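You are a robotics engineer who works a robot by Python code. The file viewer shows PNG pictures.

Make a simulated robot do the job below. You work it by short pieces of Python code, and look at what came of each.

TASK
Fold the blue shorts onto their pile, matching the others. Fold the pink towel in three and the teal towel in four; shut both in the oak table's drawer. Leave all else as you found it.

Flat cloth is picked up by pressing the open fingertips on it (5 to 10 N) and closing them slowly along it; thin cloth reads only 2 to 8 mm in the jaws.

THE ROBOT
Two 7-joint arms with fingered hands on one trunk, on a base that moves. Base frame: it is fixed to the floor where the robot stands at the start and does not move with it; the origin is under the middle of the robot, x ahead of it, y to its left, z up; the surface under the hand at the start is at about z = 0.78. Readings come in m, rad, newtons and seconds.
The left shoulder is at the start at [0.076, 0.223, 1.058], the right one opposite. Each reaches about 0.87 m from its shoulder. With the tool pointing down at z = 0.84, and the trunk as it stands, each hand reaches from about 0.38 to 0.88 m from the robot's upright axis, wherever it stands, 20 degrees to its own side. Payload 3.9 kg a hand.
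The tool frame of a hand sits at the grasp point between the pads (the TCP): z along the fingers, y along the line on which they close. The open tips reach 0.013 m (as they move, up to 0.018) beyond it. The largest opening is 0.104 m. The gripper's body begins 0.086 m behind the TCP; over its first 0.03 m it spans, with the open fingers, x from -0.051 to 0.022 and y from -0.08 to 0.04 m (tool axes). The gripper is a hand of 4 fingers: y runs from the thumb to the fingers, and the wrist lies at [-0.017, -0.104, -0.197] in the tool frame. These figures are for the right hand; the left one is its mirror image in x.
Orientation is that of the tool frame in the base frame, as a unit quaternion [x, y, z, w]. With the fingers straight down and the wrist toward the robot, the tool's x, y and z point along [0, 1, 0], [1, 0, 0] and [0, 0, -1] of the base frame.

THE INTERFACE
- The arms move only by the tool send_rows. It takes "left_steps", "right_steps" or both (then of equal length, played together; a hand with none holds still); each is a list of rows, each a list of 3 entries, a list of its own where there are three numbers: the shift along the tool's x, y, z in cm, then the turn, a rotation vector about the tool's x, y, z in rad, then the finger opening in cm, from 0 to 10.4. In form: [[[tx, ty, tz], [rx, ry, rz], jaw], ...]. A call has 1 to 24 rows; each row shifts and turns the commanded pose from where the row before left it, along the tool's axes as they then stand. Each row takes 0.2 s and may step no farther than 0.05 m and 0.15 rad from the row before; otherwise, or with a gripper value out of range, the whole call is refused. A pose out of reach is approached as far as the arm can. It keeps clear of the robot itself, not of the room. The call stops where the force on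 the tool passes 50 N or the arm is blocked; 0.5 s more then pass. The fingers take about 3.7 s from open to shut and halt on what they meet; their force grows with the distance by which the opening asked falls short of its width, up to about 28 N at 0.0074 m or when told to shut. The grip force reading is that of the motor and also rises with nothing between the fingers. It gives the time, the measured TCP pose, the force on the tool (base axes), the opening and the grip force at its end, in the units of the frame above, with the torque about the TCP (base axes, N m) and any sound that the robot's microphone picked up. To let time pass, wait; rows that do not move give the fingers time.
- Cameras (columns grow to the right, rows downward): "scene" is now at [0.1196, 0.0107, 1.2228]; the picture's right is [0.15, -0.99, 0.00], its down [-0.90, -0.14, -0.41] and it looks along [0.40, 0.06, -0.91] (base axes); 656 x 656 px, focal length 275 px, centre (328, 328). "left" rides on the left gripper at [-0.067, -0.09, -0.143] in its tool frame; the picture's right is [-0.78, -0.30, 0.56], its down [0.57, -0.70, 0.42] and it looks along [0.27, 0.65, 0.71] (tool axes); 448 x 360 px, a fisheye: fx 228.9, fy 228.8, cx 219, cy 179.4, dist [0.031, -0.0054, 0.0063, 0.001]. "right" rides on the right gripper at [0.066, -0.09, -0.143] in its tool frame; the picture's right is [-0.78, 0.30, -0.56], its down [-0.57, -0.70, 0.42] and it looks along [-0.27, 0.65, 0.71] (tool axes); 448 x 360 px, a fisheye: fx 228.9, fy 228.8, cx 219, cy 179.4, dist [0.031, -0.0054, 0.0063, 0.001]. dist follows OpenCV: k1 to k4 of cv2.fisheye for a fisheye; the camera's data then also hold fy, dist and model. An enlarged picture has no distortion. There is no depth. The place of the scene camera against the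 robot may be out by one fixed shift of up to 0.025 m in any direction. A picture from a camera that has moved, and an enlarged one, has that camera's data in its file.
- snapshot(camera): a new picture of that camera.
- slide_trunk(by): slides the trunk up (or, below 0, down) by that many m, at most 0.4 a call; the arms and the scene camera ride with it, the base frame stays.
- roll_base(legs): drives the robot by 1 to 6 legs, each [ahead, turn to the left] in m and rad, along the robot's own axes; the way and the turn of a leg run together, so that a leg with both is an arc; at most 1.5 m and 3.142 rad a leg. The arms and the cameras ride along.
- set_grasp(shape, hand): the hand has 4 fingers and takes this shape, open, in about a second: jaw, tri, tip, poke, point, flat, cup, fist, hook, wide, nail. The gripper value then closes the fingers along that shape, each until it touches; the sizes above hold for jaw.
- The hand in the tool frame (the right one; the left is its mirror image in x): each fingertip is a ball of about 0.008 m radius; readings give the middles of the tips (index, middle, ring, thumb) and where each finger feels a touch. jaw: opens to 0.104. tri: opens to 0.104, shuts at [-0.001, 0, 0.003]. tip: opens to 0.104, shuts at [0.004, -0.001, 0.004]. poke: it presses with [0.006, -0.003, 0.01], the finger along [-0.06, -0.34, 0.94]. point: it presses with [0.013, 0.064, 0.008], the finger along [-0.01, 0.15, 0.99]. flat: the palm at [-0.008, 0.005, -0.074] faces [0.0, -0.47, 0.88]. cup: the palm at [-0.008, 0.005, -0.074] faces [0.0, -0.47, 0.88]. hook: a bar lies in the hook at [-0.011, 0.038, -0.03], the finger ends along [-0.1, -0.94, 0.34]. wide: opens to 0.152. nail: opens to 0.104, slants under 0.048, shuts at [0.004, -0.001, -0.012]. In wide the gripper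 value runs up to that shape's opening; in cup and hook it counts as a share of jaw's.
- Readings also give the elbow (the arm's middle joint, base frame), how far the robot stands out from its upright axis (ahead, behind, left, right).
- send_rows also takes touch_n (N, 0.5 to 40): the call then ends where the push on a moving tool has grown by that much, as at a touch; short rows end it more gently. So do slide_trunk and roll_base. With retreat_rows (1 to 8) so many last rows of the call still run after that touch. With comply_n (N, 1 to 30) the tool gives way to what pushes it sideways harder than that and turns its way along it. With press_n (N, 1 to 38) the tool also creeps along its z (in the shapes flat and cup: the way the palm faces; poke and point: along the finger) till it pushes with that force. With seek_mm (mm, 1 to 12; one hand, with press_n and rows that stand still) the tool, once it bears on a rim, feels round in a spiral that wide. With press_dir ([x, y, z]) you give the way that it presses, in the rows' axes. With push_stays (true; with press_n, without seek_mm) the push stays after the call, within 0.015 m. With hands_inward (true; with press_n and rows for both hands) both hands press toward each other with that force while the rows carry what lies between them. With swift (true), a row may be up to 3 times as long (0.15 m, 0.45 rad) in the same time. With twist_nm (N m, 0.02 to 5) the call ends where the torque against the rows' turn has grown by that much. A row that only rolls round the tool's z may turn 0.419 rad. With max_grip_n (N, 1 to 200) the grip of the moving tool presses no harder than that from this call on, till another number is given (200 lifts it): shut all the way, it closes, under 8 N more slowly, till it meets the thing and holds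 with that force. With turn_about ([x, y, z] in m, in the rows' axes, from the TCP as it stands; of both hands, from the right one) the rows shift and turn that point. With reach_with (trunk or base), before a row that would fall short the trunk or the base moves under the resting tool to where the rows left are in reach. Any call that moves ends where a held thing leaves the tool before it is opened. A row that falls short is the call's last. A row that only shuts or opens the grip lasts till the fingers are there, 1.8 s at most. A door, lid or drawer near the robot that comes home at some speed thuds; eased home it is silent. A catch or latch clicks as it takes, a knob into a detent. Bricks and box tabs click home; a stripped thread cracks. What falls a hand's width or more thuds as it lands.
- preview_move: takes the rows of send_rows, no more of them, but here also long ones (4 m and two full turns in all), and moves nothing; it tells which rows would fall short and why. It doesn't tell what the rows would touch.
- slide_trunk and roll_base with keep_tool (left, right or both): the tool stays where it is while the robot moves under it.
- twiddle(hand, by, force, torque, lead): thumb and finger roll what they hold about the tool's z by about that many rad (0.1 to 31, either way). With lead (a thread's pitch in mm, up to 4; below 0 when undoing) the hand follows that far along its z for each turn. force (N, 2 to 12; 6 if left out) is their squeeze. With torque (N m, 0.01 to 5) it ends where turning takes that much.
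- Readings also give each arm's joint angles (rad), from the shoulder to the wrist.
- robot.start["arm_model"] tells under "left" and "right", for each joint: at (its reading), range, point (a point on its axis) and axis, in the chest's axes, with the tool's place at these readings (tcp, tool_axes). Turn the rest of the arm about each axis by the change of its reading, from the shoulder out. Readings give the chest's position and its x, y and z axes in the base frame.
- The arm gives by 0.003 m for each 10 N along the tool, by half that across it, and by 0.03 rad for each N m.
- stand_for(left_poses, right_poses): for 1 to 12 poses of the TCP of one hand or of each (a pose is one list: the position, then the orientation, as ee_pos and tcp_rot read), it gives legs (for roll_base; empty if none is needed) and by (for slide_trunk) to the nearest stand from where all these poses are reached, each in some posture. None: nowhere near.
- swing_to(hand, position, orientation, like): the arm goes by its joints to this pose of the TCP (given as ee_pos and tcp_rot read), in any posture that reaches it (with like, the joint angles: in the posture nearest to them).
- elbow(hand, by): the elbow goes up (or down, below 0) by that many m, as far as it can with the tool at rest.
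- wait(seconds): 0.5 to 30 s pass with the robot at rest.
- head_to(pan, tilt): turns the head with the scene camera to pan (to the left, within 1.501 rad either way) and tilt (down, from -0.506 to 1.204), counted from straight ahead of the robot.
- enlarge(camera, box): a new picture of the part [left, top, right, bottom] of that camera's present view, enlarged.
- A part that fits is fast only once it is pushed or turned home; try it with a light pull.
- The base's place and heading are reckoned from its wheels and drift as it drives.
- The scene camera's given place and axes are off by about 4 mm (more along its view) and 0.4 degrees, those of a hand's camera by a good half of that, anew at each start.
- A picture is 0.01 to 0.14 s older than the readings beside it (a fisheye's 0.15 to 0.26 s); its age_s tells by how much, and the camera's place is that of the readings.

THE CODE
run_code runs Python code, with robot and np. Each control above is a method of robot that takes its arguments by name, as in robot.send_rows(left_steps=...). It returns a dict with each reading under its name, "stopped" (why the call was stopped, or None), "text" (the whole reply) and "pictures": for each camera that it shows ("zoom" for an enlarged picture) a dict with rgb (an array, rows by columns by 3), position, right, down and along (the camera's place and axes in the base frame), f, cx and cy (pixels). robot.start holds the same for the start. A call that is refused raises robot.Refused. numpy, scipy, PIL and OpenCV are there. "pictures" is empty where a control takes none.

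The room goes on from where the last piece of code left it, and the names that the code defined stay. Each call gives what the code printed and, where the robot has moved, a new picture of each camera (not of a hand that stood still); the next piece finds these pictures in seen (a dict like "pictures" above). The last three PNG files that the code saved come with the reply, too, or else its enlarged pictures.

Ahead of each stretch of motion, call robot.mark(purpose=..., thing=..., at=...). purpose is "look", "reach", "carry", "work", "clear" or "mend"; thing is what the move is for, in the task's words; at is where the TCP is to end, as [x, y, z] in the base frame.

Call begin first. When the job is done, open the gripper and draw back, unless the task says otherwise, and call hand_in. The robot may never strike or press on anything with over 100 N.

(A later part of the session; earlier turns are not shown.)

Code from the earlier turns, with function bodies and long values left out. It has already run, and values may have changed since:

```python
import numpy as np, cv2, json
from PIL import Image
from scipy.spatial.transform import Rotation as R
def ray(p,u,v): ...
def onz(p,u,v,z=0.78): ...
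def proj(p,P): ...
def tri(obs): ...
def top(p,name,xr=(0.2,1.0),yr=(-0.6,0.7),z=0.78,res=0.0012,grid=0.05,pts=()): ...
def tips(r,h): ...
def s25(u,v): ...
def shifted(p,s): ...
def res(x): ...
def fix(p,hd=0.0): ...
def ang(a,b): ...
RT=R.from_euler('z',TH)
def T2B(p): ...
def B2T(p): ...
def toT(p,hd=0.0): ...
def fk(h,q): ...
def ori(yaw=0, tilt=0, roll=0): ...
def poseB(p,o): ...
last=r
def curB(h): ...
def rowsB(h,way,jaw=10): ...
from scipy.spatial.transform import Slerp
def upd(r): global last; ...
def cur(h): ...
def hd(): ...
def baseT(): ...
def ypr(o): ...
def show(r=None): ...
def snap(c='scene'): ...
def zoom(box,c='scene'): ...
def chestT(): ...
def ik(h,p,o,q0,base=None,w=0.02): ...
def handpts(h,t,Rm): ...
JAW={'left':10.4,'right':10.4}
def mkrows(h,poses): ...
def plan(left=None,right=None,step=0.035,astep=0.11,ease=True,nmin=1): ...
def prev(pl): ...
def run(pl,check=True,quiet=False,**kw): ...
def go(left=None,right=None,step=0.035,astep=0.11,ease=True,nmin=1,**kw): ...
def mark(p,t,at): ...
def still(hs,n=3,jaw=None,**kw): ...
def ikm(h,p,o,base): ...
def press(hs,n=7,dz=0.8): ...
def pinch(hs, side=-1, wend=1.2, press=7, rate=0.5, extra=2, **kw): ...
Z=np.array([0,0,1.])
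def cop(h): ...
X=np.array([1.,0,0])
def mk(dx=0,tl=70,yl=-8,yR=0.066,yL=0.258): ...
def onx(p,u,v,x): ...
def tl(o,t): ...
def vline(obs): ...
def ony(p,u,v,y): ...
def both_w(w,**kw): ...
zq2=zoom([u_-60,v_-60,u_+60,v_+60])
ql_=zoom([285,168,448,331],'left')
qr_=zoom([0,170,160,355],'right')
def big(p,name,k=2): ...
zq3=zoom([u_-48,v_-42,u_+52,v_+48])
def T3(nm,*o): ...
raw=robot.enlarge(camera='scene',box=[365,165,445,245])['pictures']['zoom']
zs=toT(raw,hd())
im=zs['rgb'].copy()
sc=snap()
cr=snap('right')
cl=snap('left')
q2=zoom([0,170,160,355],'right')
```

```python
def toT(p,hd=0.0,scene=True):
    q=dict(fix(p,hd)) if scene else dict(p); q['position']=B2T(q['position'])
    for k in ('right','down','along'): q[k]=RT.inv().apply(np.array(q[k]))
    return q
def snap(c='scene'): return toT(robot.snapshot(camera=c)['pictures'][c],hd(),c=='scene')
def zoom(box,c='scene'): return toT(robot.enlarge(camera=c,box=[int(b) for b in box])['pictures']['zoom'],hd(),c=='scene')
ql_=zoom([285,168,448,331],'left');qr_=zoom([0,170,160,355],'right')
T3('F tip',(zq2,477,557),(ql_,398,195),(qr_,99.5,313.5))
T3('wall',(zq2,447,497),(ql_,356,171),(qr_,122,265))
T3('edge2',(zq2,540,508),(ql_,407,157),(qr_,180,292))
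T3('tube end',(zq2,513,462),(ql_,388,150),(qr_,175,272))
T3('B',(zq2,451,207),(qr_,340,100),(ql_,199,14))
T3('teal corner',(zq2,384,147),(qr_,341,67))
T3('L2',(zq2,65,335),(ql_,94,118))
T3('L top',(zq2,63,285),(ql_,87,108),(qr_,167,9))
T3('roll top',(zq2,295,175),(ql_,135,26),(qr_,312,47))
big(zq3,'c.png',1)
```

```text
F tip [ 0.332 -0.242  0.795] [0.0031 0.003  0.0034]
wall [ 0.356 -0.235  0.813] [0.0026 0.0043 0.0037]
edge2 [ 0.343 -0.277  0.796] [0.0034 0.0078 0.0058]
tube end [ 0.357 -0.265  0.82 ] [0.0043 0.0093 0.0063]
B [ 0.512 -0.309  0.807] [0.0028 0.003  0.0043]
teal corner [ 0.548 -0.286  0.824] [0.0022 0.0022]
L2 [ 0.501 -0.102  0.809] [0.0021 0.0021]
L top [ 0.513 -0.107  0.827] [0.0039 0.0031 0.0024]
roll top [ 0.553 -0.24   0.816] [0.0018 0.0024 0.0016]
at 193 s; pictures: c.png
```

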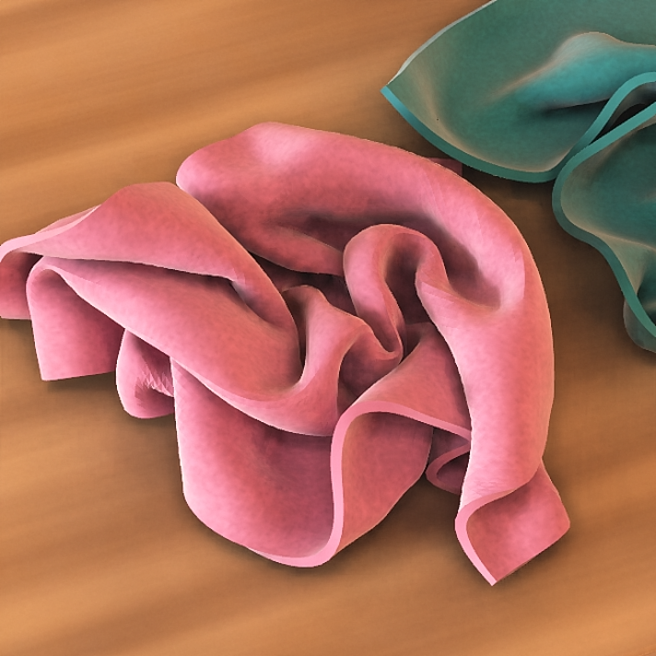

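```python
gF=np.array([0.353,-0.257,0.812])
mark('reach','pink towel, front corner',gF)
pl=plan(left=[([0.42,-0.17,0.94],ori(-70,0,0),5.5),(gF+[0,0.005,0.06],ori(-100),5.8),(gF,ori(-100),5.8)],right=[([0.58,-0.35,0.99],ori(10,5),5),([0.62,-0.35,0.99],ori(20,5),6),(None,None,6)])
print(prev(pl));run(pl)
a=zoom([150,130,330,330],'left')
```

```text
['every row is in reach']
t 197.2 stopped None base [ -0.03    0.032 -19.6  ] chest z 1.2171 {}
  left [ 0.353 -0.257  0.811] [-99.7  -0.1  -0.2] F [0.3 0.2 0. ] w 0.0568 g 0.0 q [ 0.78  0.37 -1.19  1.68  0.9  -0.93 -0.08] elb [0.34 0.19 1.03]
  right [ 0.621 -0.35   0.989] [19.9  5.  -0.3] F [0. 0. 0.] w 0.0594 g 0.0 q [ 0.87  0.39 -0.27  1.25  0.82 -1.27 -0.28] elb [ 0.18 -0.35  1.07]
   ["left joints allow a turn about the tool's z of: [1.571, -1.571]", "right joints allow a turn about the tool's z of: [2.094, -0.698]"]
at 197 s; pictures: scene, right, left, 310_zoom.png
```

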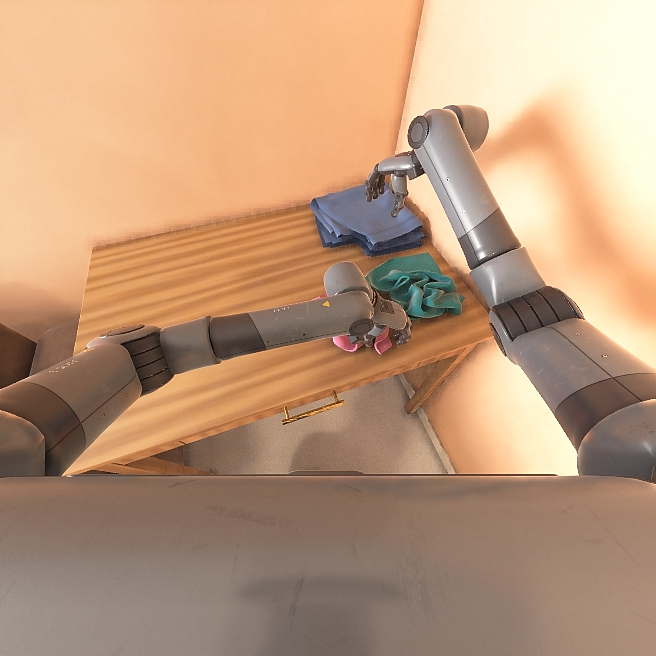

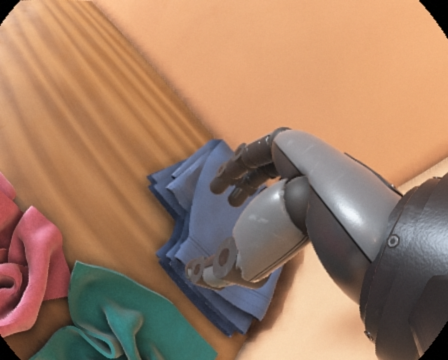

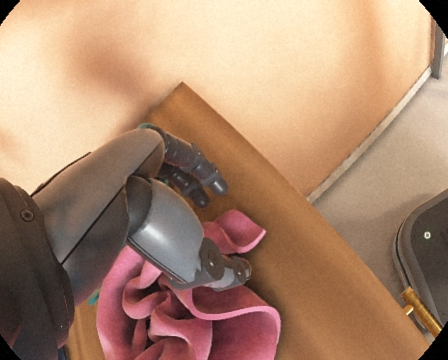

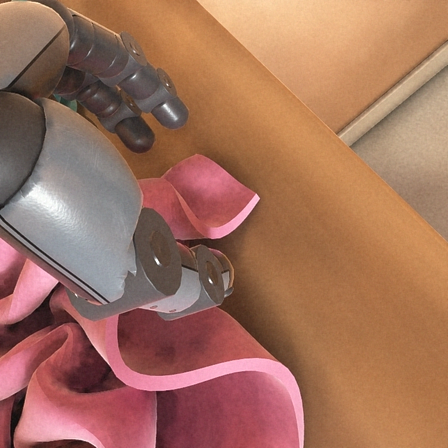

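```python
T3('F tip',(zq2,477,557),(a,259,195));T3('edge2',(zq2,540,508),(a,198,154));T3('wall',(zq2,447,497),(a,220,237))
press(['left'],n=4,dz=1.6)
mark('work','pink towel: pinch the corner',[0.353,-0.257,0.795])
pinch(['left'],side=0,press=4,rate=0.55)
a=zoom([150,130,330,330],'left')
```

```text
F tip [ 0.328 -0.233  0.807] [0.0024 0.0024]
edge2 [ 0.343 -0.274  0.797] [0.0039 0.0039]
wall [ 0.343 -0.219  0.838] [0.0058 0.0058]
t 198.5 stopped None base [ -0.03    0.032 -19.6  ] chest z 1.2171 {}
  left [ 0.353 -0.258  0.796] [-99.9   0.3  -0.1] F [-0.2  0.6  4.3] w 0.057 g 0.1 q [ 0.76  0.36 -1.21  1.64  0.89 -0.89 -0.1 ] elb [0.34 0.19 1.03]
  right [ 0.62  -0.35   0.989] [19.9  5.  -0.4] F [0.1 0.3 0.4] w 0.0594 g 0.0 q [ 0.87  0.39 -0.27  1.25  0.82 -1.27 -0.28] elb [ 0.18 -0.35  1.07]
   ['left_touch: [[-0.0142, 0.0389, 0.0116], [0.0124, 0.0351, 0.0122], -, [-0.0029, -0.0419, 0.0127]]', "left joints allow a turn about the tool's z of: [1.396, -1.396]"]
t 199.7 stopped stopped in row 2 (left hand): the held thing left the tool; the commanded pose is now the measured one base [ -0.03    0.032 -19.6  ] chest z 1.2171 {}
  left [ 0.353 -0.259  0.796] [-99.9   0.3  -0.1] F [0.3 0.7 3.3] w 0.0481 g 0.1 q [ 0.76  0.36 -1.2   1.64  0.9  -0.89 -0.1 ] elb [0.34 0.19 1.03]
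  right [ 0.62  -0.35   0.989] [19.9  5.  -0.4] F [-0.   0.2  0.3] w 0.0594 g 0.1 q [ 0.87  0.39 -0.27  1.25  0.82 -1.27 -0.27] elb [ 0.18 -0.35  1.07]
   ['left_touch: [[-0.0144, 0.0358, 0.0127], -, -, [-0.0037, -0.0377, 0.0128]]', "left joints allow a turn about the tool's z of: [1.571, -1.396]", 'stopped in row 2 (left hand): the held thing left the tool; the commanded pose is now the measured one']
at 200 s; pictures: scene, left, 314_zoom.png
```

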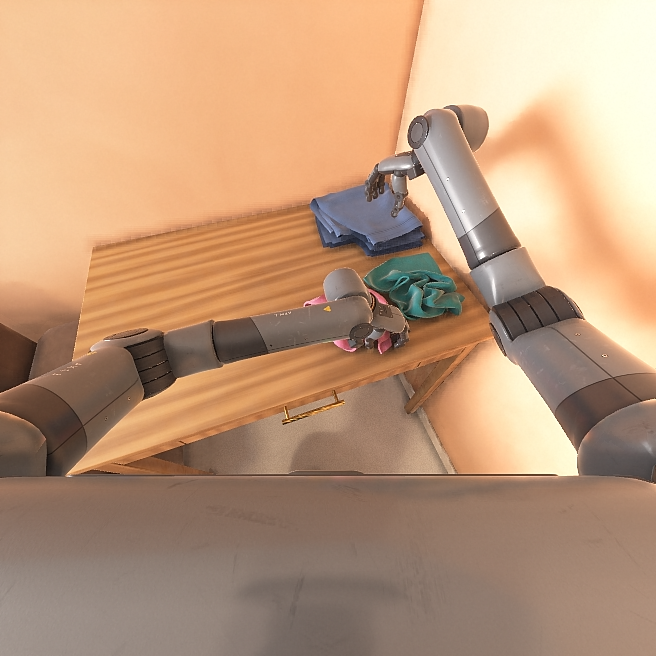

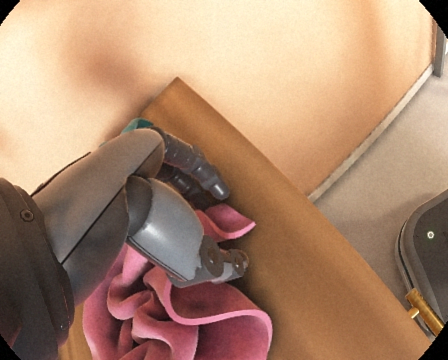

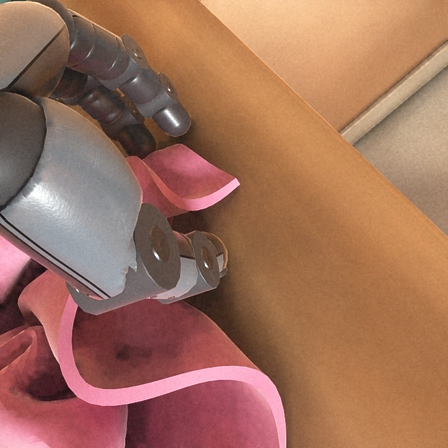

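```python
JAW['left']=4.8
go(left=[(cur('left')[0]+Z*0.0015,None,0.0)],nmin=10,ease=False,quiet=True);still(['left'],2);show()
a=zoom([150,130,330,330],'left')
```

```text
t 203.8 stopped None base [ -0.03    0.032 -19.6  ] chest z 1.2171 {}
  left [ 0.354 -0.258  0.796] [-99.7   0.2  -0.2] F [0.3 0.3 1. ] w 0.0074 g 27.9 q [ 0.76  0.36 -1.2   1.64  0.9  -0.9  -0.1 ] elb [0.34 0.19 1.03]
  right [ 0.621 -0.35   0.989] [19.9  5.  -0.3] F [-0.3  0.1  0.1] w 0.0594 g 0.0 q [ 0.87  0.39 -0.27  1.25  0.82 -1.27 -0.27] elb [ 0.18 -0.35  1.07]
   ['left_touch: [[-0.0118, 0.014, 0.0133], -, -, -]', "left joints allow a turn about the tool's z of: [1.571, -1.396]"]
at 204 s; pictures: scene, left, 319_zoom.png
```

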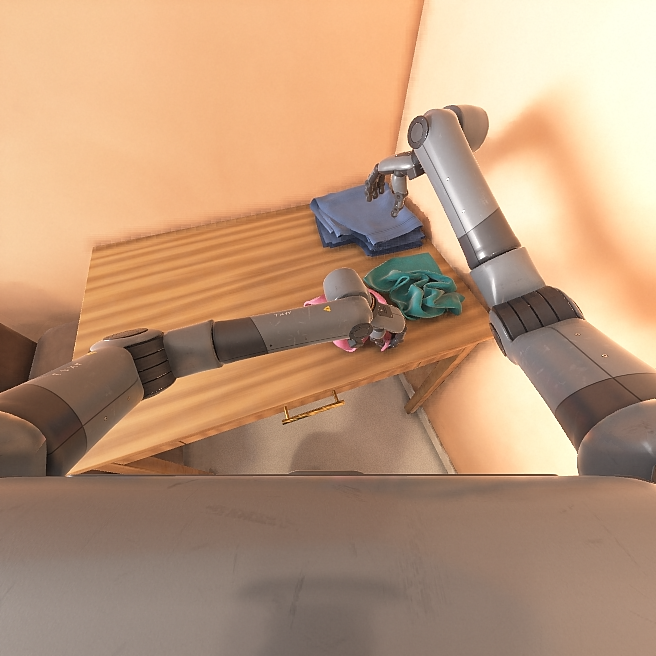

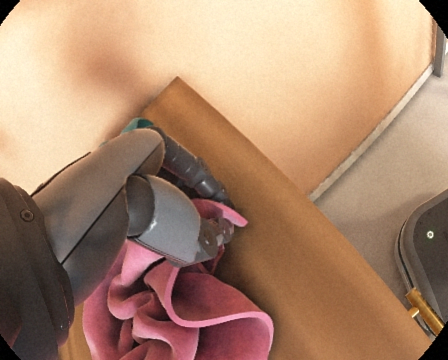

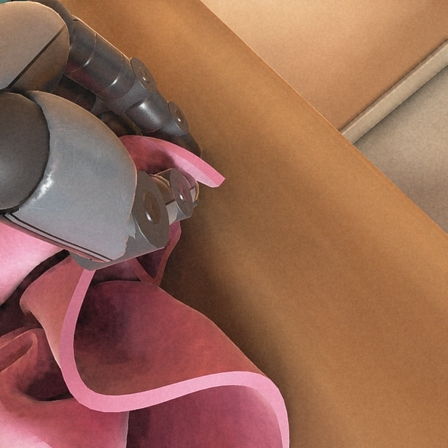

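```python
mark('carry','pink towel: lift it by the corner',[0.5,0.08,1.32])
pl=plan(left=[([0.37,-0.25,0.87],None),([0.43,-0.18,0.98],None),([0.49,-0.08,1.05],ori(-100))],right=[(None,None),([0.61,-0.38,0.97],ori(30,15),7),([0.58,-0.42,0.95],ori(40,25),8)])
print(prev(pl));run(pl,quiet=True)
show(robot.slide_trunk(by=0.26))
show(robot.roll_base(legs=[[0,0.34]]))
```

```text
['every row is in reach']
t 207.9 stopped the arm was blocked (right hand on something outside, ahead, 1.09 m up); the commanded pose is now the measured one base [ -0.03    0.032 -19.429] chest z 1.2319 {}
  left [ 0.489 -0.077  1.068] [-100.1    0.2    0.3] F [ 0.2  0.4 -0.5] w 0.0074 g 28.5 q [ 0.88  0.92 -0.61  1.99  1.58 -1.34 -0.34] elb [0.38 0.32 1.16]
  right [ 0.581 -0.403  0.962] [40.5 25.4  0.7] F [-0.2  0.1  0.4] w 0.0802 g 0.1 q [ 0.75  0.48  0.    1.08  1.38 -1.28 -1.05] elb [ 0.15 -0.38  1.07]
   ['the right wrist leant on something, up to 50 N', 'hardest press of base, trunk or arm so far: 48 N', 'stops so far: 1', 'stopped: the arm was blocked (right hand on something outside, ahead, 1.09 m up); the commanded pose is now the measured one']
t 209.9 stopped None base [-0.03   0.03   0.854] chest z 1.2314 {}
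  left [0.497 0.103 1.067] [-80.4   0.    0.2] F [ 0.2  0.3 -0.6] w 0.0071 g 28.5 q [ 0.88  0.92 -0.61  1.99  1.59 -1.34 -0.34] elb [0.26 0.44 1.16]
  right [ 0.693 -0.177  0.958] [59.8 25.3  1.3] F [-0.5  0.   0.2] w 0.0802 g 0.1 q [ 0.75  0.48  0.01  1.08  1.38 -1.28 -1.05] elb [ 0.27 -0.29  1.07]
   ['the right wrist leant on something, up to 16 N', 'hardest press of base, trunk or arm so far: 48 N', 'stops so far: 1']
at 210 s; hardest press of base, trunk or arm so far: 48 N; pictures: scene, right, left
```

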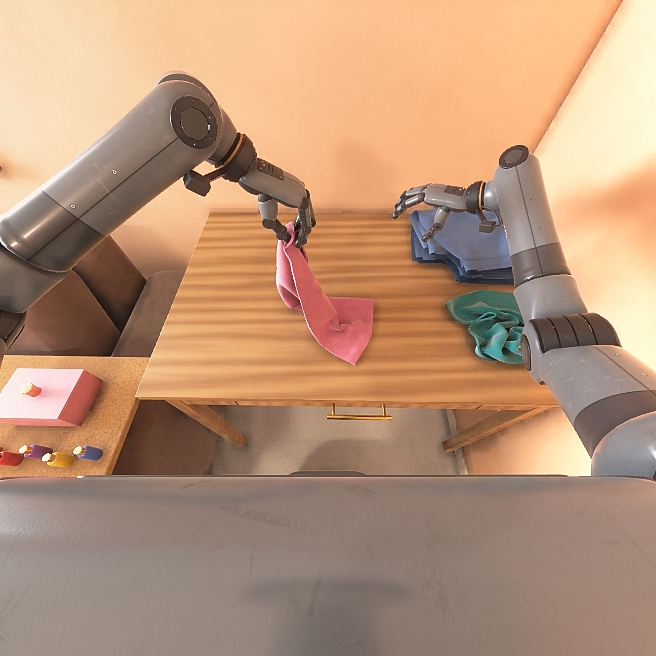

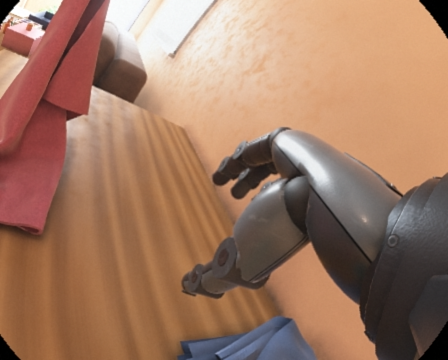

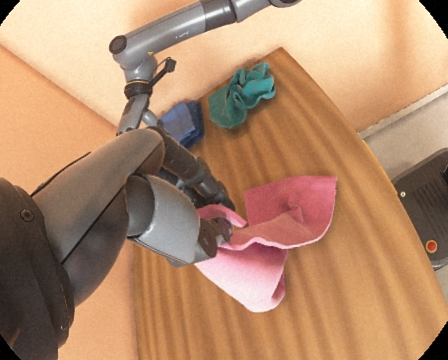

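```python
def clearance(h,p,o):
    sg=1 if h=='right' else -1
    S=[([-.017*sg,-.104,-.197],.06),([-.017*sg,-.165,-.276],.055),([.066*sg,-.09,-.143],.025),([-.03*sg,.055,-.04],.02),([.01*sg,.055,-.04],.02),([-.02*sg,-.02,-.11],.05)]
    P=np.array([o.apply(s[0]) for s in S])+p;r_=np.array([s[1] for s in S])
    wall=min((P[:,1]-r_+0.60).min(),(0.99-P[:,0]-r_).min())
    ov=(P[:,0]+r_>0.29)&(P[:,1]-r_<0.47)
    tab=(P[ov,2]-r_[ov]-0.78).min() if ov.any() else 1
    return wall,tab
_run=run
def run(pl,**kw):
    for h in pl:
        c=np.array([clearance(h,p,o) for p,o,j in pl[h]]).min(0)
        if c[0]<0.005 or c[1]<0.003: raise RuntimeError('%s clearance wall %.3f table %.3f'%(h,c[0],c[1]))
    return _run(pl,**kw)
print(clearance('right',np.array([0.581,-0.403,0.962]),ori(40,25)))
s=zoom([250,200,420,370]);Image.fromarray(s['rgb']).save('z.png')
top(s,'t0.png',xr=(0.28,0.75),yr=(-0.2,0.27),z=0.783,res=0.001)
b=zoom([0,0,150,250],'right');big(b,'b.png',1.5)
```

```text
(np.float64(-0.0421221630921792), np.float64(0.2214963158772043))
at 211 s; hardest press of base, trunk or arm so far: 48 N; pictures: z.png, t0.png, b.png
```

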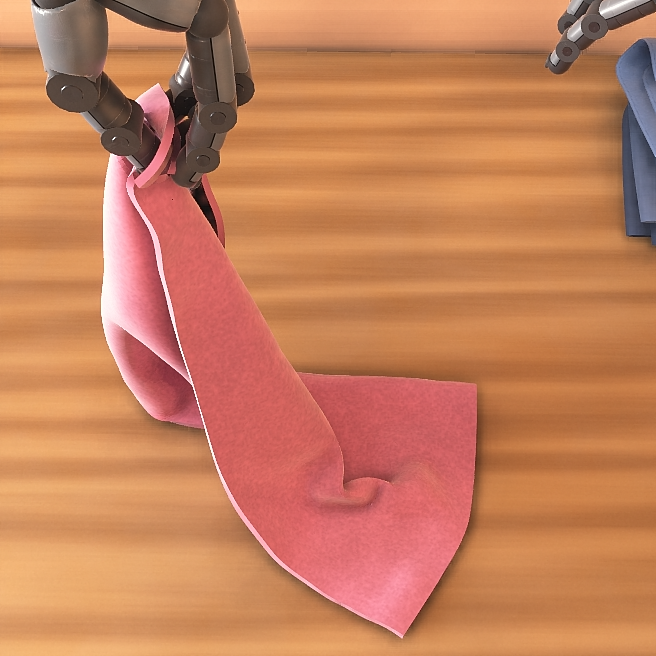

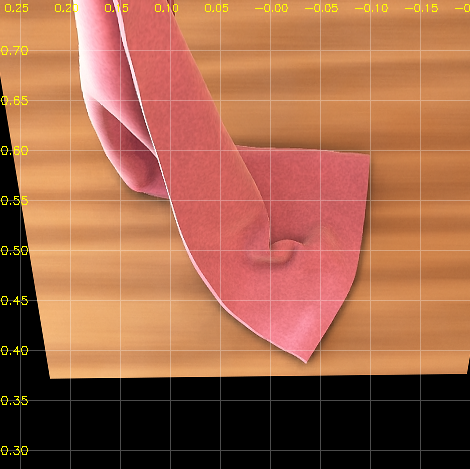

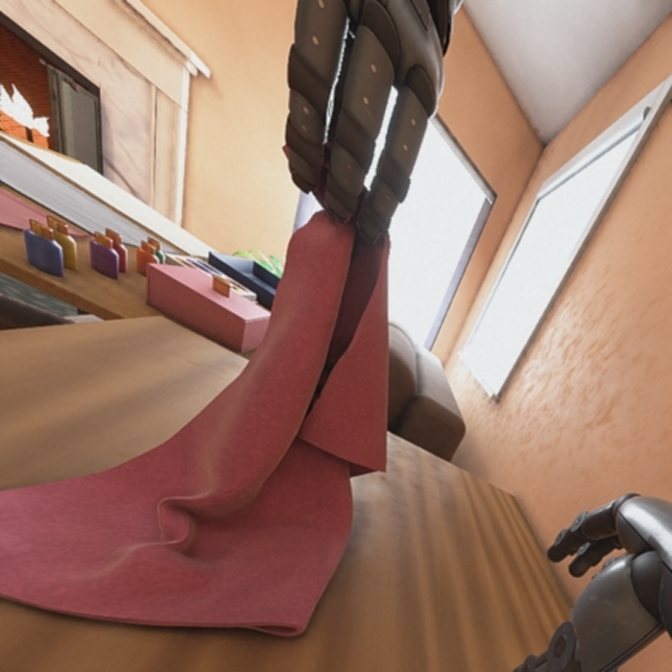

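```python
print(clearance('right',*cur('right')))
show(robot.slide_trunk(by=0.245))
s=zoom([230,200,400,400]);Image.fromarray(s['rgb']).save('z.png')
b=zoom([0,0,150,250],'right');big(b,'b.png',1.5)
```

```text
(np.float64(0.126068507974547), np.float64(0.2168504045900248))
t 214.5 stopped None base [-0.03   0.03   0.969] chest z 1.477 {}
  left [0.498 0.103 1.311] [-80.3   0.    0.2] F [ 0.2  0.1 -0.9] w 0.007 g 28.7 q [ 0.88  0.92 -0.61  1.99  1.58 -1.34 -0.34] elb [0.25 0.44 1.4 ]
  right [ 0.693 -0.176  1.202] [59.9 25.4  1.4] F [-0.   0.3 -0.1] w 0.0802 g 0.1 q [ 0.74  0.48  0.01  1.08  1.38 -1.28 -1.05] elb [ 0.27 -0.29  1.32]
   ['hardest press of base, trunk or arm so far: 48 N', 'stops so far: 1']
at 215 s; hardest press of base, trunk or arm so far: 48 N; pictures: scene, right, left, z.png, b.png
```

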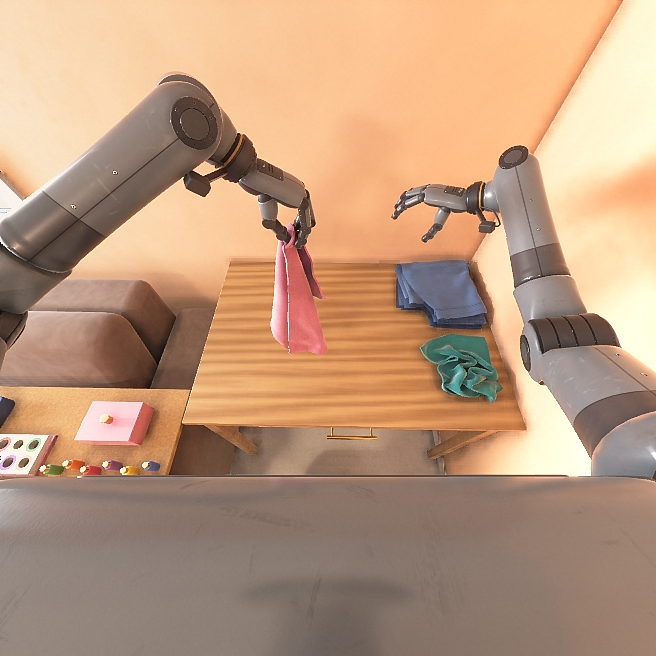

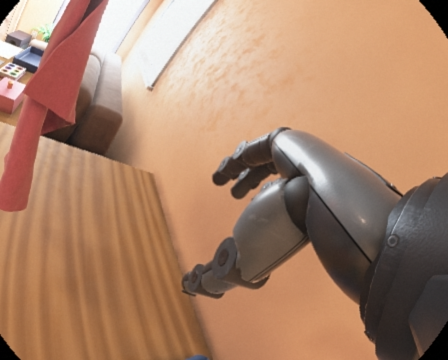

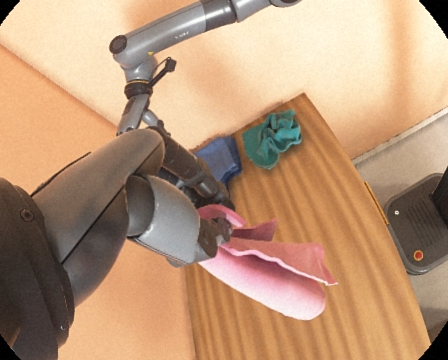

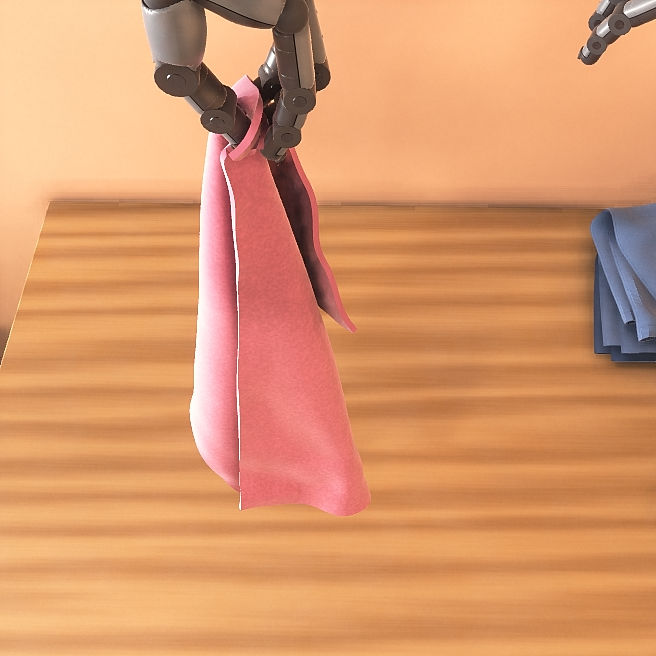

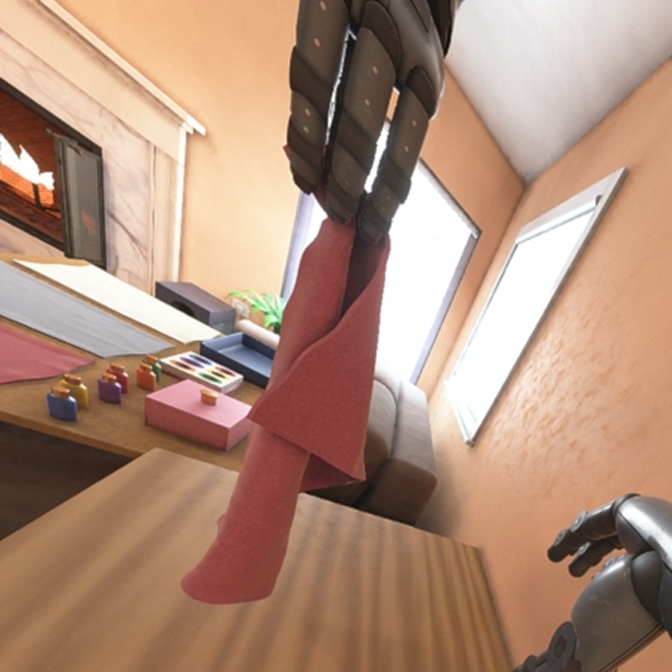

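```python
cl=snap('left');a=zoom([190,180,350,340],'left');big(a,'a.png',1.5)
B_=T3('B',(s,355,331),(b,248/1.5,418/1.5),(cl,277,221))
T3('edge up',(s,318,240),(b,325/1.5,338/1.5));T3('edge up2',(s,316,200),(b,362/1.5,298/1.5))
T3('long edge bend',(b,364/1.5,480/1.5),(cl,272,240))
T3('P',(s,240,510),(cl,337,284));T3('low',(s,370,498),(b,181/1.5,585/1.5),(cl,323,246))
```

```text
B [0.5   0.041 1.137] [0.0025 0.0014 0.0015]
edge up [0.522 0.066 1.217] [0.0053 0.0053]
edge up2 [0.531 0.066 1.255] [0.0131 0.0131]
long edge bend [0.558 0.056 1.102] [0.0303 0.0303]
P [0.467 0.148 0.921] [0.0003 0.0003]
low [0.476 0.042 0.914] [0.0135 0.0004 0.0135]
at 219 s; hardest press of base, trunk or arm so far: 48 N; pictures: a.png
```

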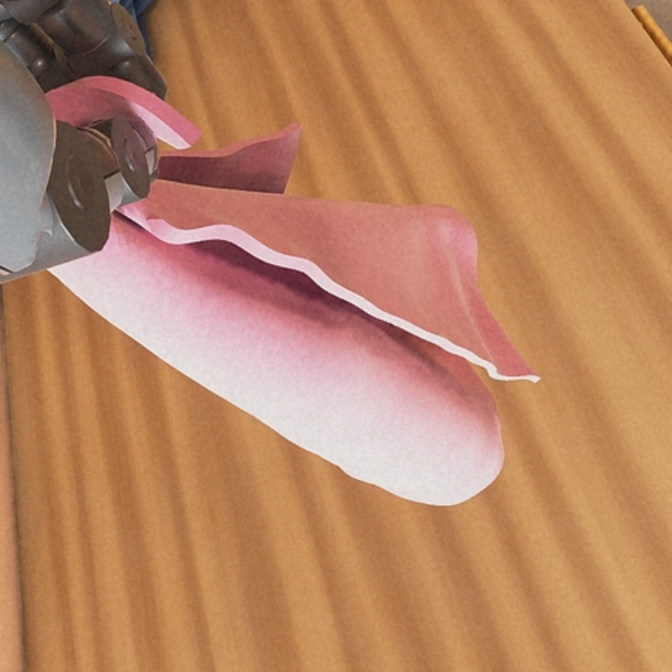

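```python
def linedir(v1,v2):
    N=[]
    for p,a0,a1 in (v1,v2):
        n=np.cross(ray(p,*a0)[1],ray(p,*a1)[1]);N.append(n/np.linalg.norm(n))
    d=np.cross(*N);q=np.linalg.norm(d);d/=q
    p,a0,a1=v1
    if d@(ray(p,*a1)[1]-ray(p,*a0)[1])<0: d=-d
    return d,q
k=1.5
eL,q1=linedir((a,(298/k,125/k),(285/k,193/k)),(b,(248/k,418/k),(364/k,480/k)))
eS,q2=linedir((s,(355,331),(330,275)),(b,(248/k,418/k),(290/k,372/k)))
eS2,q3=linedir((a,(298/k,125/k),(225/k,153/k)),(b,(248/k,418/k),(290/k,372/k)))
print(eL.round(2),q1,eS.round(2),q2,eS2.round(2),q3,np.degrees(np.arccos(eL@eS)),np.cross(eL,eS).round(2))
```

```text
[ 0.61  0.64 -0.47] 0.96560617441372 [0.26 0.34 0.9 ] 0.9783563165817489 [0.26 0.38 0.89] 0.9811383363440299 92.42765838519172 [ 0.73 -0.68  0.04]
at 219 s; hardest press of base, trunk or arm so far: 48 N; pictures: none, as the robot has not moved
```

```python
def frame(z,y):
    z=np.array(z,float);z/=np.linalg.norm(z);y=np.array(y,float);y-=z*(y@z);y/=np.linalg.norm(y)
    return R.from_matrix(np.array([np.cross(y,z),y,z]).T)
nB=np.array([0.73,-0.68,0.0]);zB=np.array([0.68,0.73,-0.08]);oB=frame(zB,nB);zB=oB.apply([0,0,1]);nB=oB.apply([0,1,0])
G=B_+0.026*np.array([0.62,0.69,0.30])
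pre=G-zB*0.06+nB*0.01
mark('reach','pink towel, second corner',G)
_,o0=cur('right');om=Slerp([0,1],R.concatenate([o0,oB]))
pl=plan(right=[([0.56,-0.15,1.17],om(0.55),6),(pre-zB*0.04+nB*0.015,oB,4.2),(pre,oB,4.2)])
print(prev(pl));run(pl)
s=zoom([260,230,400,370]);Image.fromarray(s['rgb']).save('z.png')
b=zoom([100,110,300,310],'right');big(b,'b.png',1.5)
```

```text
["right hand would fall short: row 18, 20 (row 18: the arm would meet the robot's body; short by 0.022 m and 0.105 rad; another posture of the arm reaches the last pose; with reach_with the robot looks for a place from which the rows are in reach)"]
NOT RUN ["right hand would fall short: row 18, 20 (row 18: the arm would meet the robot's body; short by 0.022 m and 0.105 rad; another posture of the arm reaches the last pose; with reach_with the robot looks for a place from which the rows are in reach)"]
Traceback (most recent call last):
  File "code96", line 11, in <module>
    print(prev(pl));run(pl)
                    ~~~^^^^
  File "code92", line 15, in run
    return _run(pl,**kw)
  File "code16", line 39, in run
    if any('fall short' in l for l in t): print('NOT RUN',t);raise RuntimeError('short')
                                                             ^^^^^^^^^^^^^^^^^^^^^^^^^^^
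RuntimeError: short
at 219 s; hardest press of base, trunk or arm so far: 48 N; pictures: scene
```

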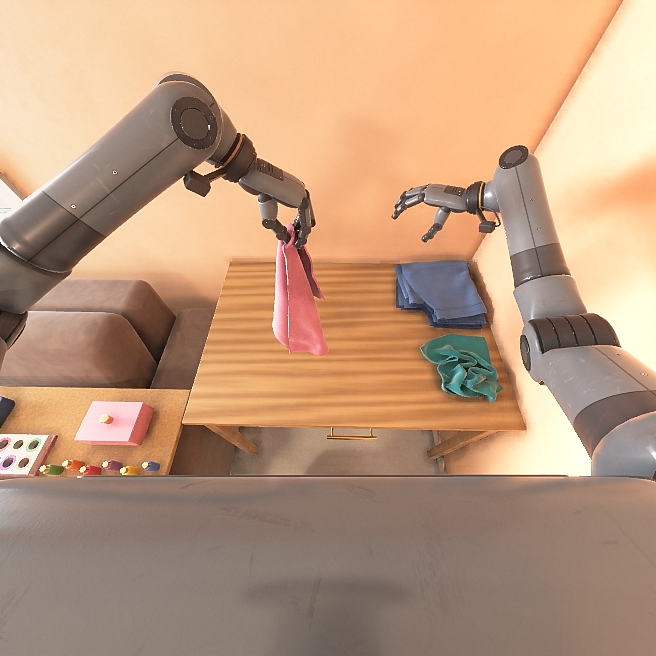

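```python
def trial(dz,back,dx=0):
    oB=frame([0.68,0.73,dz],[0.73,-0.68,0]);z_=oB.apply([0,0,1]);n_=oB.apply([0,1,0])
    pre=G-z_*back+n_*0.01+X*dx;om=Slerp([0,1],R.concatenate([o0,oB]))
    pl=plan(right=[([0.58+dx,-0.13,1.18],om(0.55),6),(pre-z_*0.015+n_*0.02,oB,4.2),(pre,oB,4.2),(pre+z_*back,oB,4.2)])
    return prev(pl)[0][:140]
for kw in ((-0.08,0.05,0),(-0.4,0.05,0),(-0.7,0.05,0),(-0.08,0.05,0.06),(0.2,0.05,0)): print(kw,trial(*kw))
```

```text
(-0.08, 0.05, 0) right hand would fall short: row 18, 19, 20, 21 (row 18: the arm would meet the robot's body; short by 0.018 m and 0.087 rad; another postur
(-0.4, 0.05, 0) every row is in reach
(-0.7, 0.05, 0) every row is in reach
(-0.08, 0.05, 0.06) right hand would fall short: row 18, 19, 20, 21 (row 18: the arm would meet the robot's body; short by 0.017 m and 0.07 rad; another posture
(0.2, 0.05, 0) right hand would fall short: row 21, 22 (row 21: the arm would meet the robot's body; short by 0.009 m and 0.0 rad; another posture of the a
at 220 s; hardest press of base, trunk or arm so far: 48 N; pictures: scene
```

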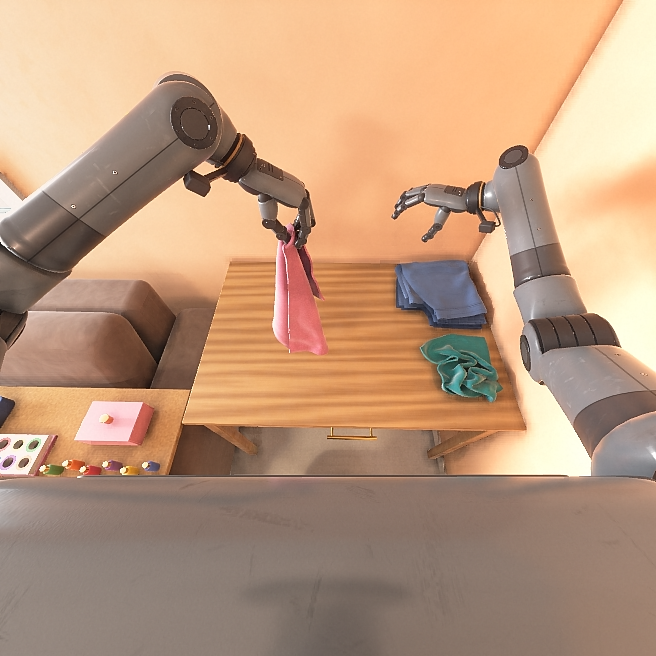

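```python
oB=frame([0.68,0.73,-0.4],[0.73,-0.68,0]);zB=oB.apply([0,0,1]);nB=oB.apply([0,1,0])
pre=G-zB*0.055+nB*0.01;om=Slerp([0,1],R.concatenate([o0,oB]))
go(right=[([0.58,-0.13,1.18],om(0.55),6),(pre-zB*0.015+nB*0.02,oB,4.2),(pre,oB,4.2)])
s=zoom([260,230,400,370]);Image.fromarray(s['rgb']).save('z.png')
b=zoom([100,110,300,310],'right');big(b,'b.png',1.5)
```

```text
t 226.1 stopped None base [-0.03   0.03   0.969] chest z 1.476 {}
  left [0.497 0.103 1.312] [-80.3   0.    0.2] F [ 0.3  0.3 -0.8] w 0.007 g 27.9 q [ 0.88  0.92 -0.61  1.99  1.58 -1.34 -0.34] elb [0.26 0.44 1.4 ]
  right [0.49  0.016 1.165] [-43.2   0.1  68.1] F [-0.4  0.5 -0.4] w 0.0432 g 0.1 q [-0.23  0.21 -0.7   1.91 -0.96 -0.62  2.39] elb [-0.   -0.23  1.19]
   ["right joints allow a turn about the tool's z of: [0.873, -0.698]", 'hardest press of base, trunk or arm so far: 48 N', 'stops so far: 1']
at 227 s; hardest press of base, trunk or arm so far: 48 N; pictures: scene, right, z.png, b.png
```

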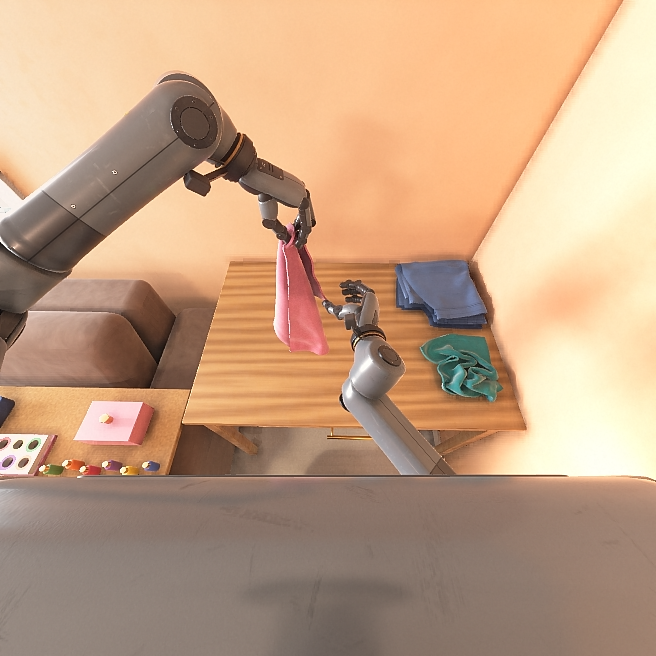

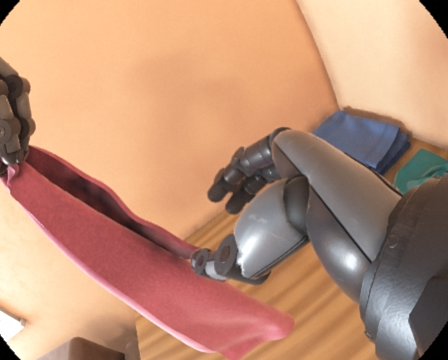

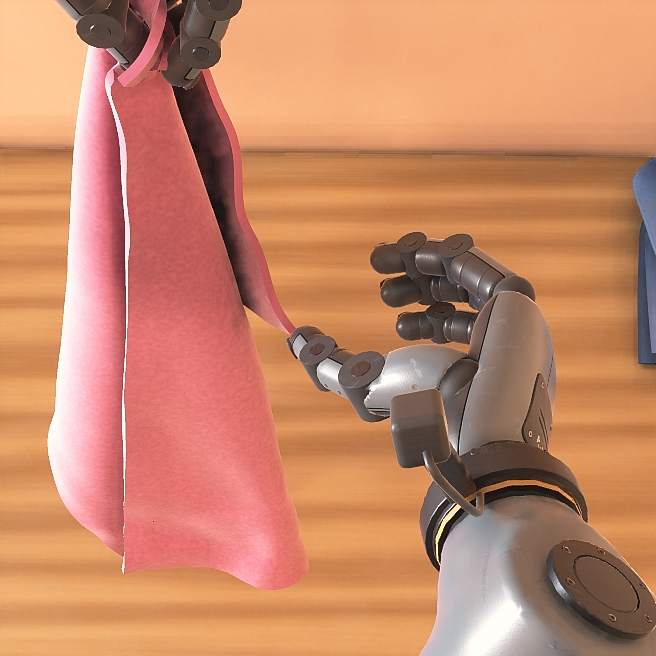

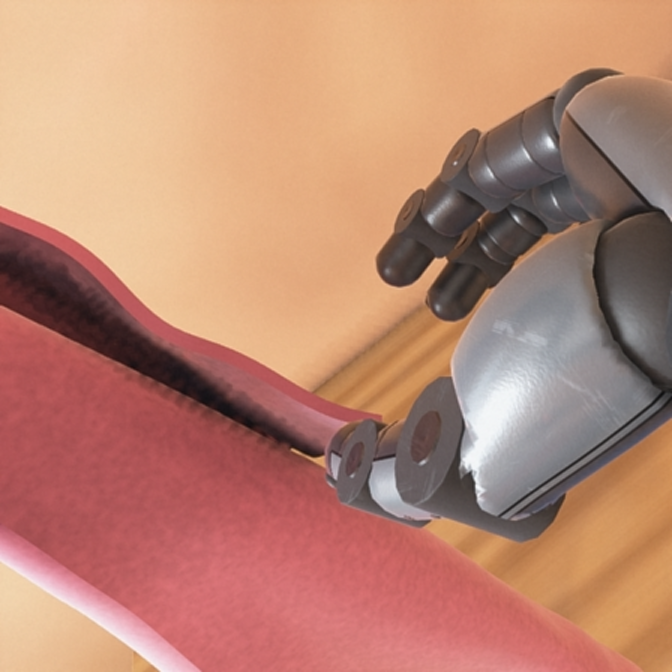

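```python
cl=snap('left');a=zoom([220,170,340,290],'left');Image.fromarray(a['rgb']).save('a.png')
B2=T3('B',(b,381/1.5,417/1.5),(cl,277,221));p,o=cur('right');print(o.inv().apply(B2-p).round(3),o.inv().apply(B_-p).round(3),last['right_fingertips'])
print(np.array(proj(a,B2T(tips(last,'right')))).T.round(0))
```

```text
B [0.501 0.038 1.135] [0.0037 0.0037]
[-0.019 -0.007  0.034] [-0.017 -0.01   0.035] [[0.0087, 0.0289, 0.0044], [-0.0111, 0.0289, 0.0038], [-0.0323, 0.0295, 0.0002], [-0.0008, -0.0303, 0.0038]]
[[ 97.  84.]
 [120.  84.]
 [143.  77.]
 [219. 119.]]
at 230 s; hardest press of base, trunk or arm so far: 48 N; pictures: a.png
```

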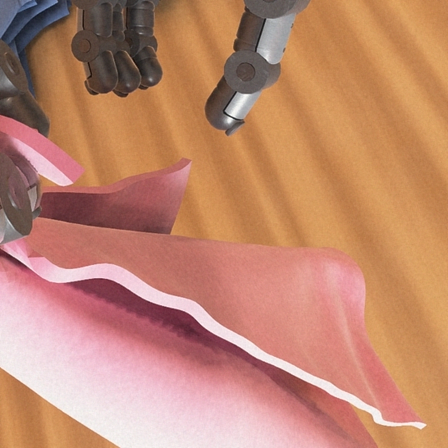

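```python
go(right=[(p+o.apply([0.0,0.0,0.054]),o,4.2)],step=0.015,quiet=True)
b0=zoom([100,110,300,310],'right')
mark('work','pink towel: pinch the second corner',G)
go(right=[(p+o.apply([0.0,-0.009,0.054]),o,0.0)],nmin=9,ease=False,quiet=True);still(['right'],2);show()
s=zoom([260,230,400,370]);b=zoom([100,110,300,310],'right')
```

```text
t 237.2 stopped None base [-0.03   0.03   0.969] chest z 1.476 {}
  left [0.497 0.103 1.312] [-80.3   0.    0.2] F [ 0.2  0.1 -0.8] w 0.007 g 28.3 q [ 0.88  0.92 -0.61  1.99  1.58 -1.34 -0.34] elb [0.26 0.44 1.4 ]
  right [0.517 0.06  1.145] [-43.1   0.1  68.1] F [-0.2  1.   0. ] w 0.0035 g 28.6 q [-0.05  0.19 -0.78  1.71 -1.02 -0.69  2.57] elb [ 0.05 -0.23  1.19]
   ["right joints allow a turn about the tool's z of: [0.698, -0.698]", 'hardest press of base, trunk or arm so far: 48 N', 'stops so far: 1']
at 237 s; hardest press of base, trunk or arm so far: 48 N; pictures: scene, right, 353_zoom.png, 357_zoom.png, 358_zoom.png
```

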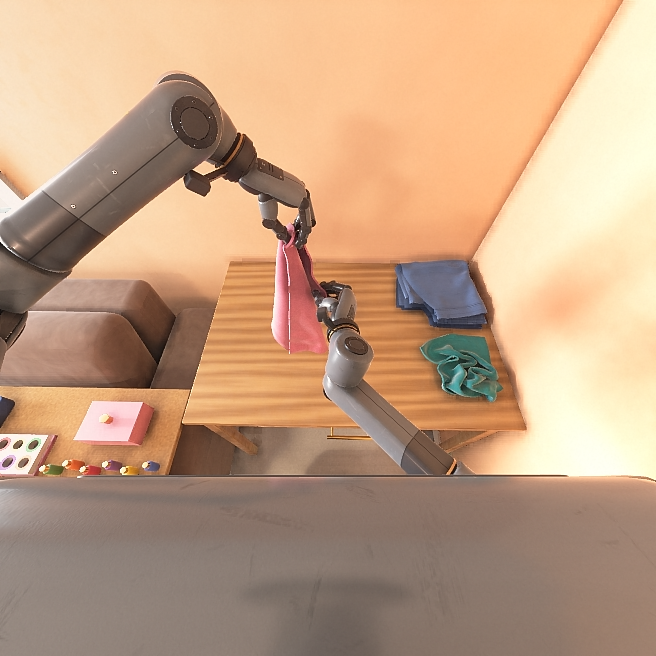

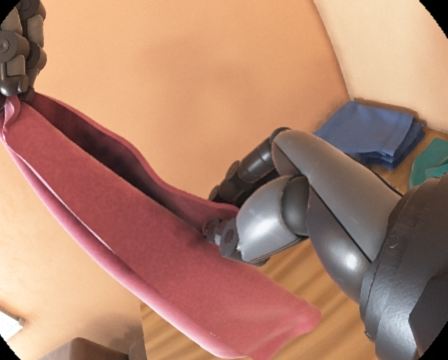

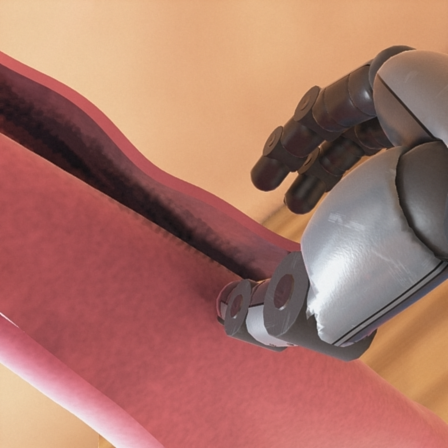

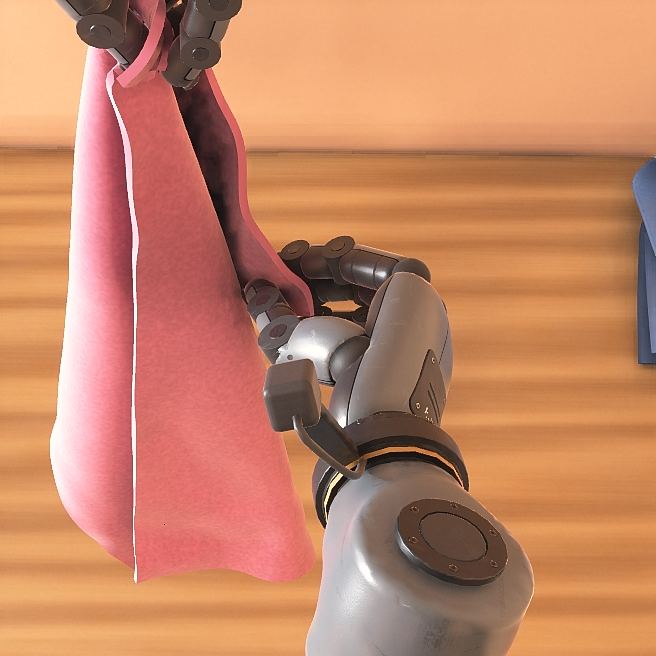

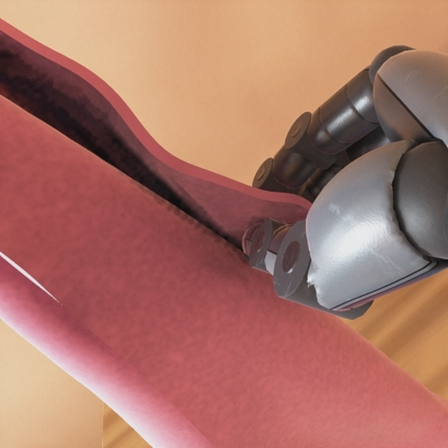

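```python
mark('work','pink towel: spread it between the hands',[0.54,-0.075,1.27])
_,o0=cur('right');om=Slerp([0,1],R.concatenate([o0,ori(0,0,10)]))
pl=plan(left=[([0.497,0.103,1.295],ori(-90)),([0.50,0.105,1.27],ori(-105))],right=[([0.535,-0.02,1.18],om(0.45)),([0.54,-0.07,1.27],om(1))],step=0.02,astep=0.08)
print(prev(pl));run(pl)
s=zoom([250,190,430,390]);Image.fromarray(s['rgb']).save('z.png')
```

```text
['every row is in reach']
t 241.7 stopped None base [-0.03   0.03   0.969] chest z 1.476 {}
  left [0.5   0.105 1.27 ] [-1.051e+02 -1.000e-01  1.000e-01] F [ 0.4  0.2 -0.5] w 0.0058 g 28.1 q [ 0.92  0.81 -0.65  1.77  1.74 -1.5  -0.85] elb [0.27 0.41 1.39]
  right [ 0.54  -0.071  1.27 ] [ 0.1 -0.1 10.2] F [-0.3  0.2  0. ] w 0.0005 g 27.8 q [ 0.71  0.96 -0.75  2.17  0.7  -1.38  1.22] elb [ 0.23 -0.39  1.37]
   ["left joints allow a turn about the tool's z of: [2.443, -2.967]", "right joints allow a turn about the tool's z of: [1.745, -4.014]", 'hardest press of base, trunk or arm so far: 48 N', 'stops so far: 1']
at 242 s; hardest press of base, trunk or arm so far: 48 N; pictures: scene, right, left, z.png
```

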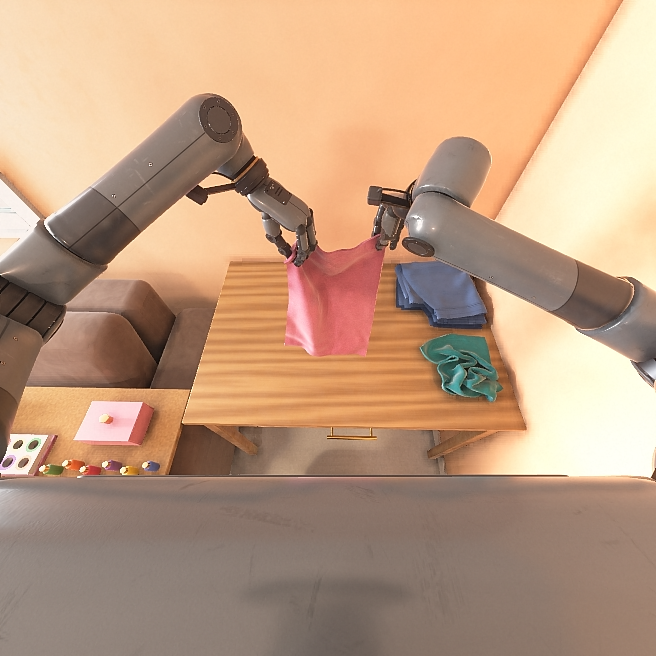

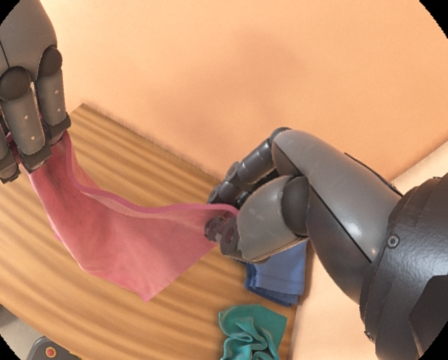

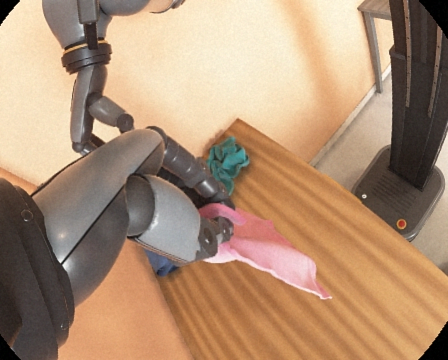

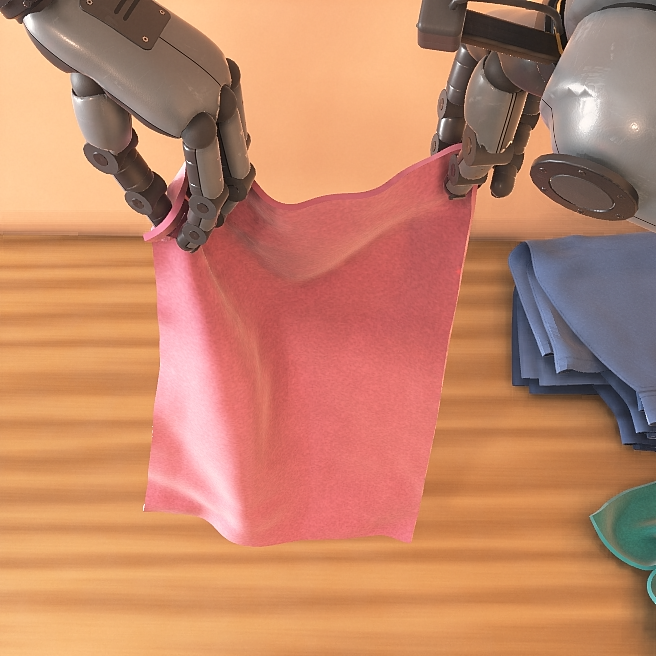

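```python
cl=snap('left');cr=snap('right')
T3('bottom L',(s,143,510),(cl,331,297));T3('bottom R',(s,413,542),(cr,145,301));T3('sag',(s,300,204),(cr,135,206))
a=zoom([170,170,290,290],'left');b=zoom([0,90,130,220],'right')
```

```text
bottom L [0.519 0.171 0.887] [0.0003 0.0003]
bottom R [ 0.502 -0.088  0.858] [0.0044 0.0044]
sag [0.533 0.008 1.252] [0.0154 0.0154]
at 244 s; hardest press of base, trunk or arm so far: 48 N; pictures: 367_zoom.png, 368_zoom.png
```

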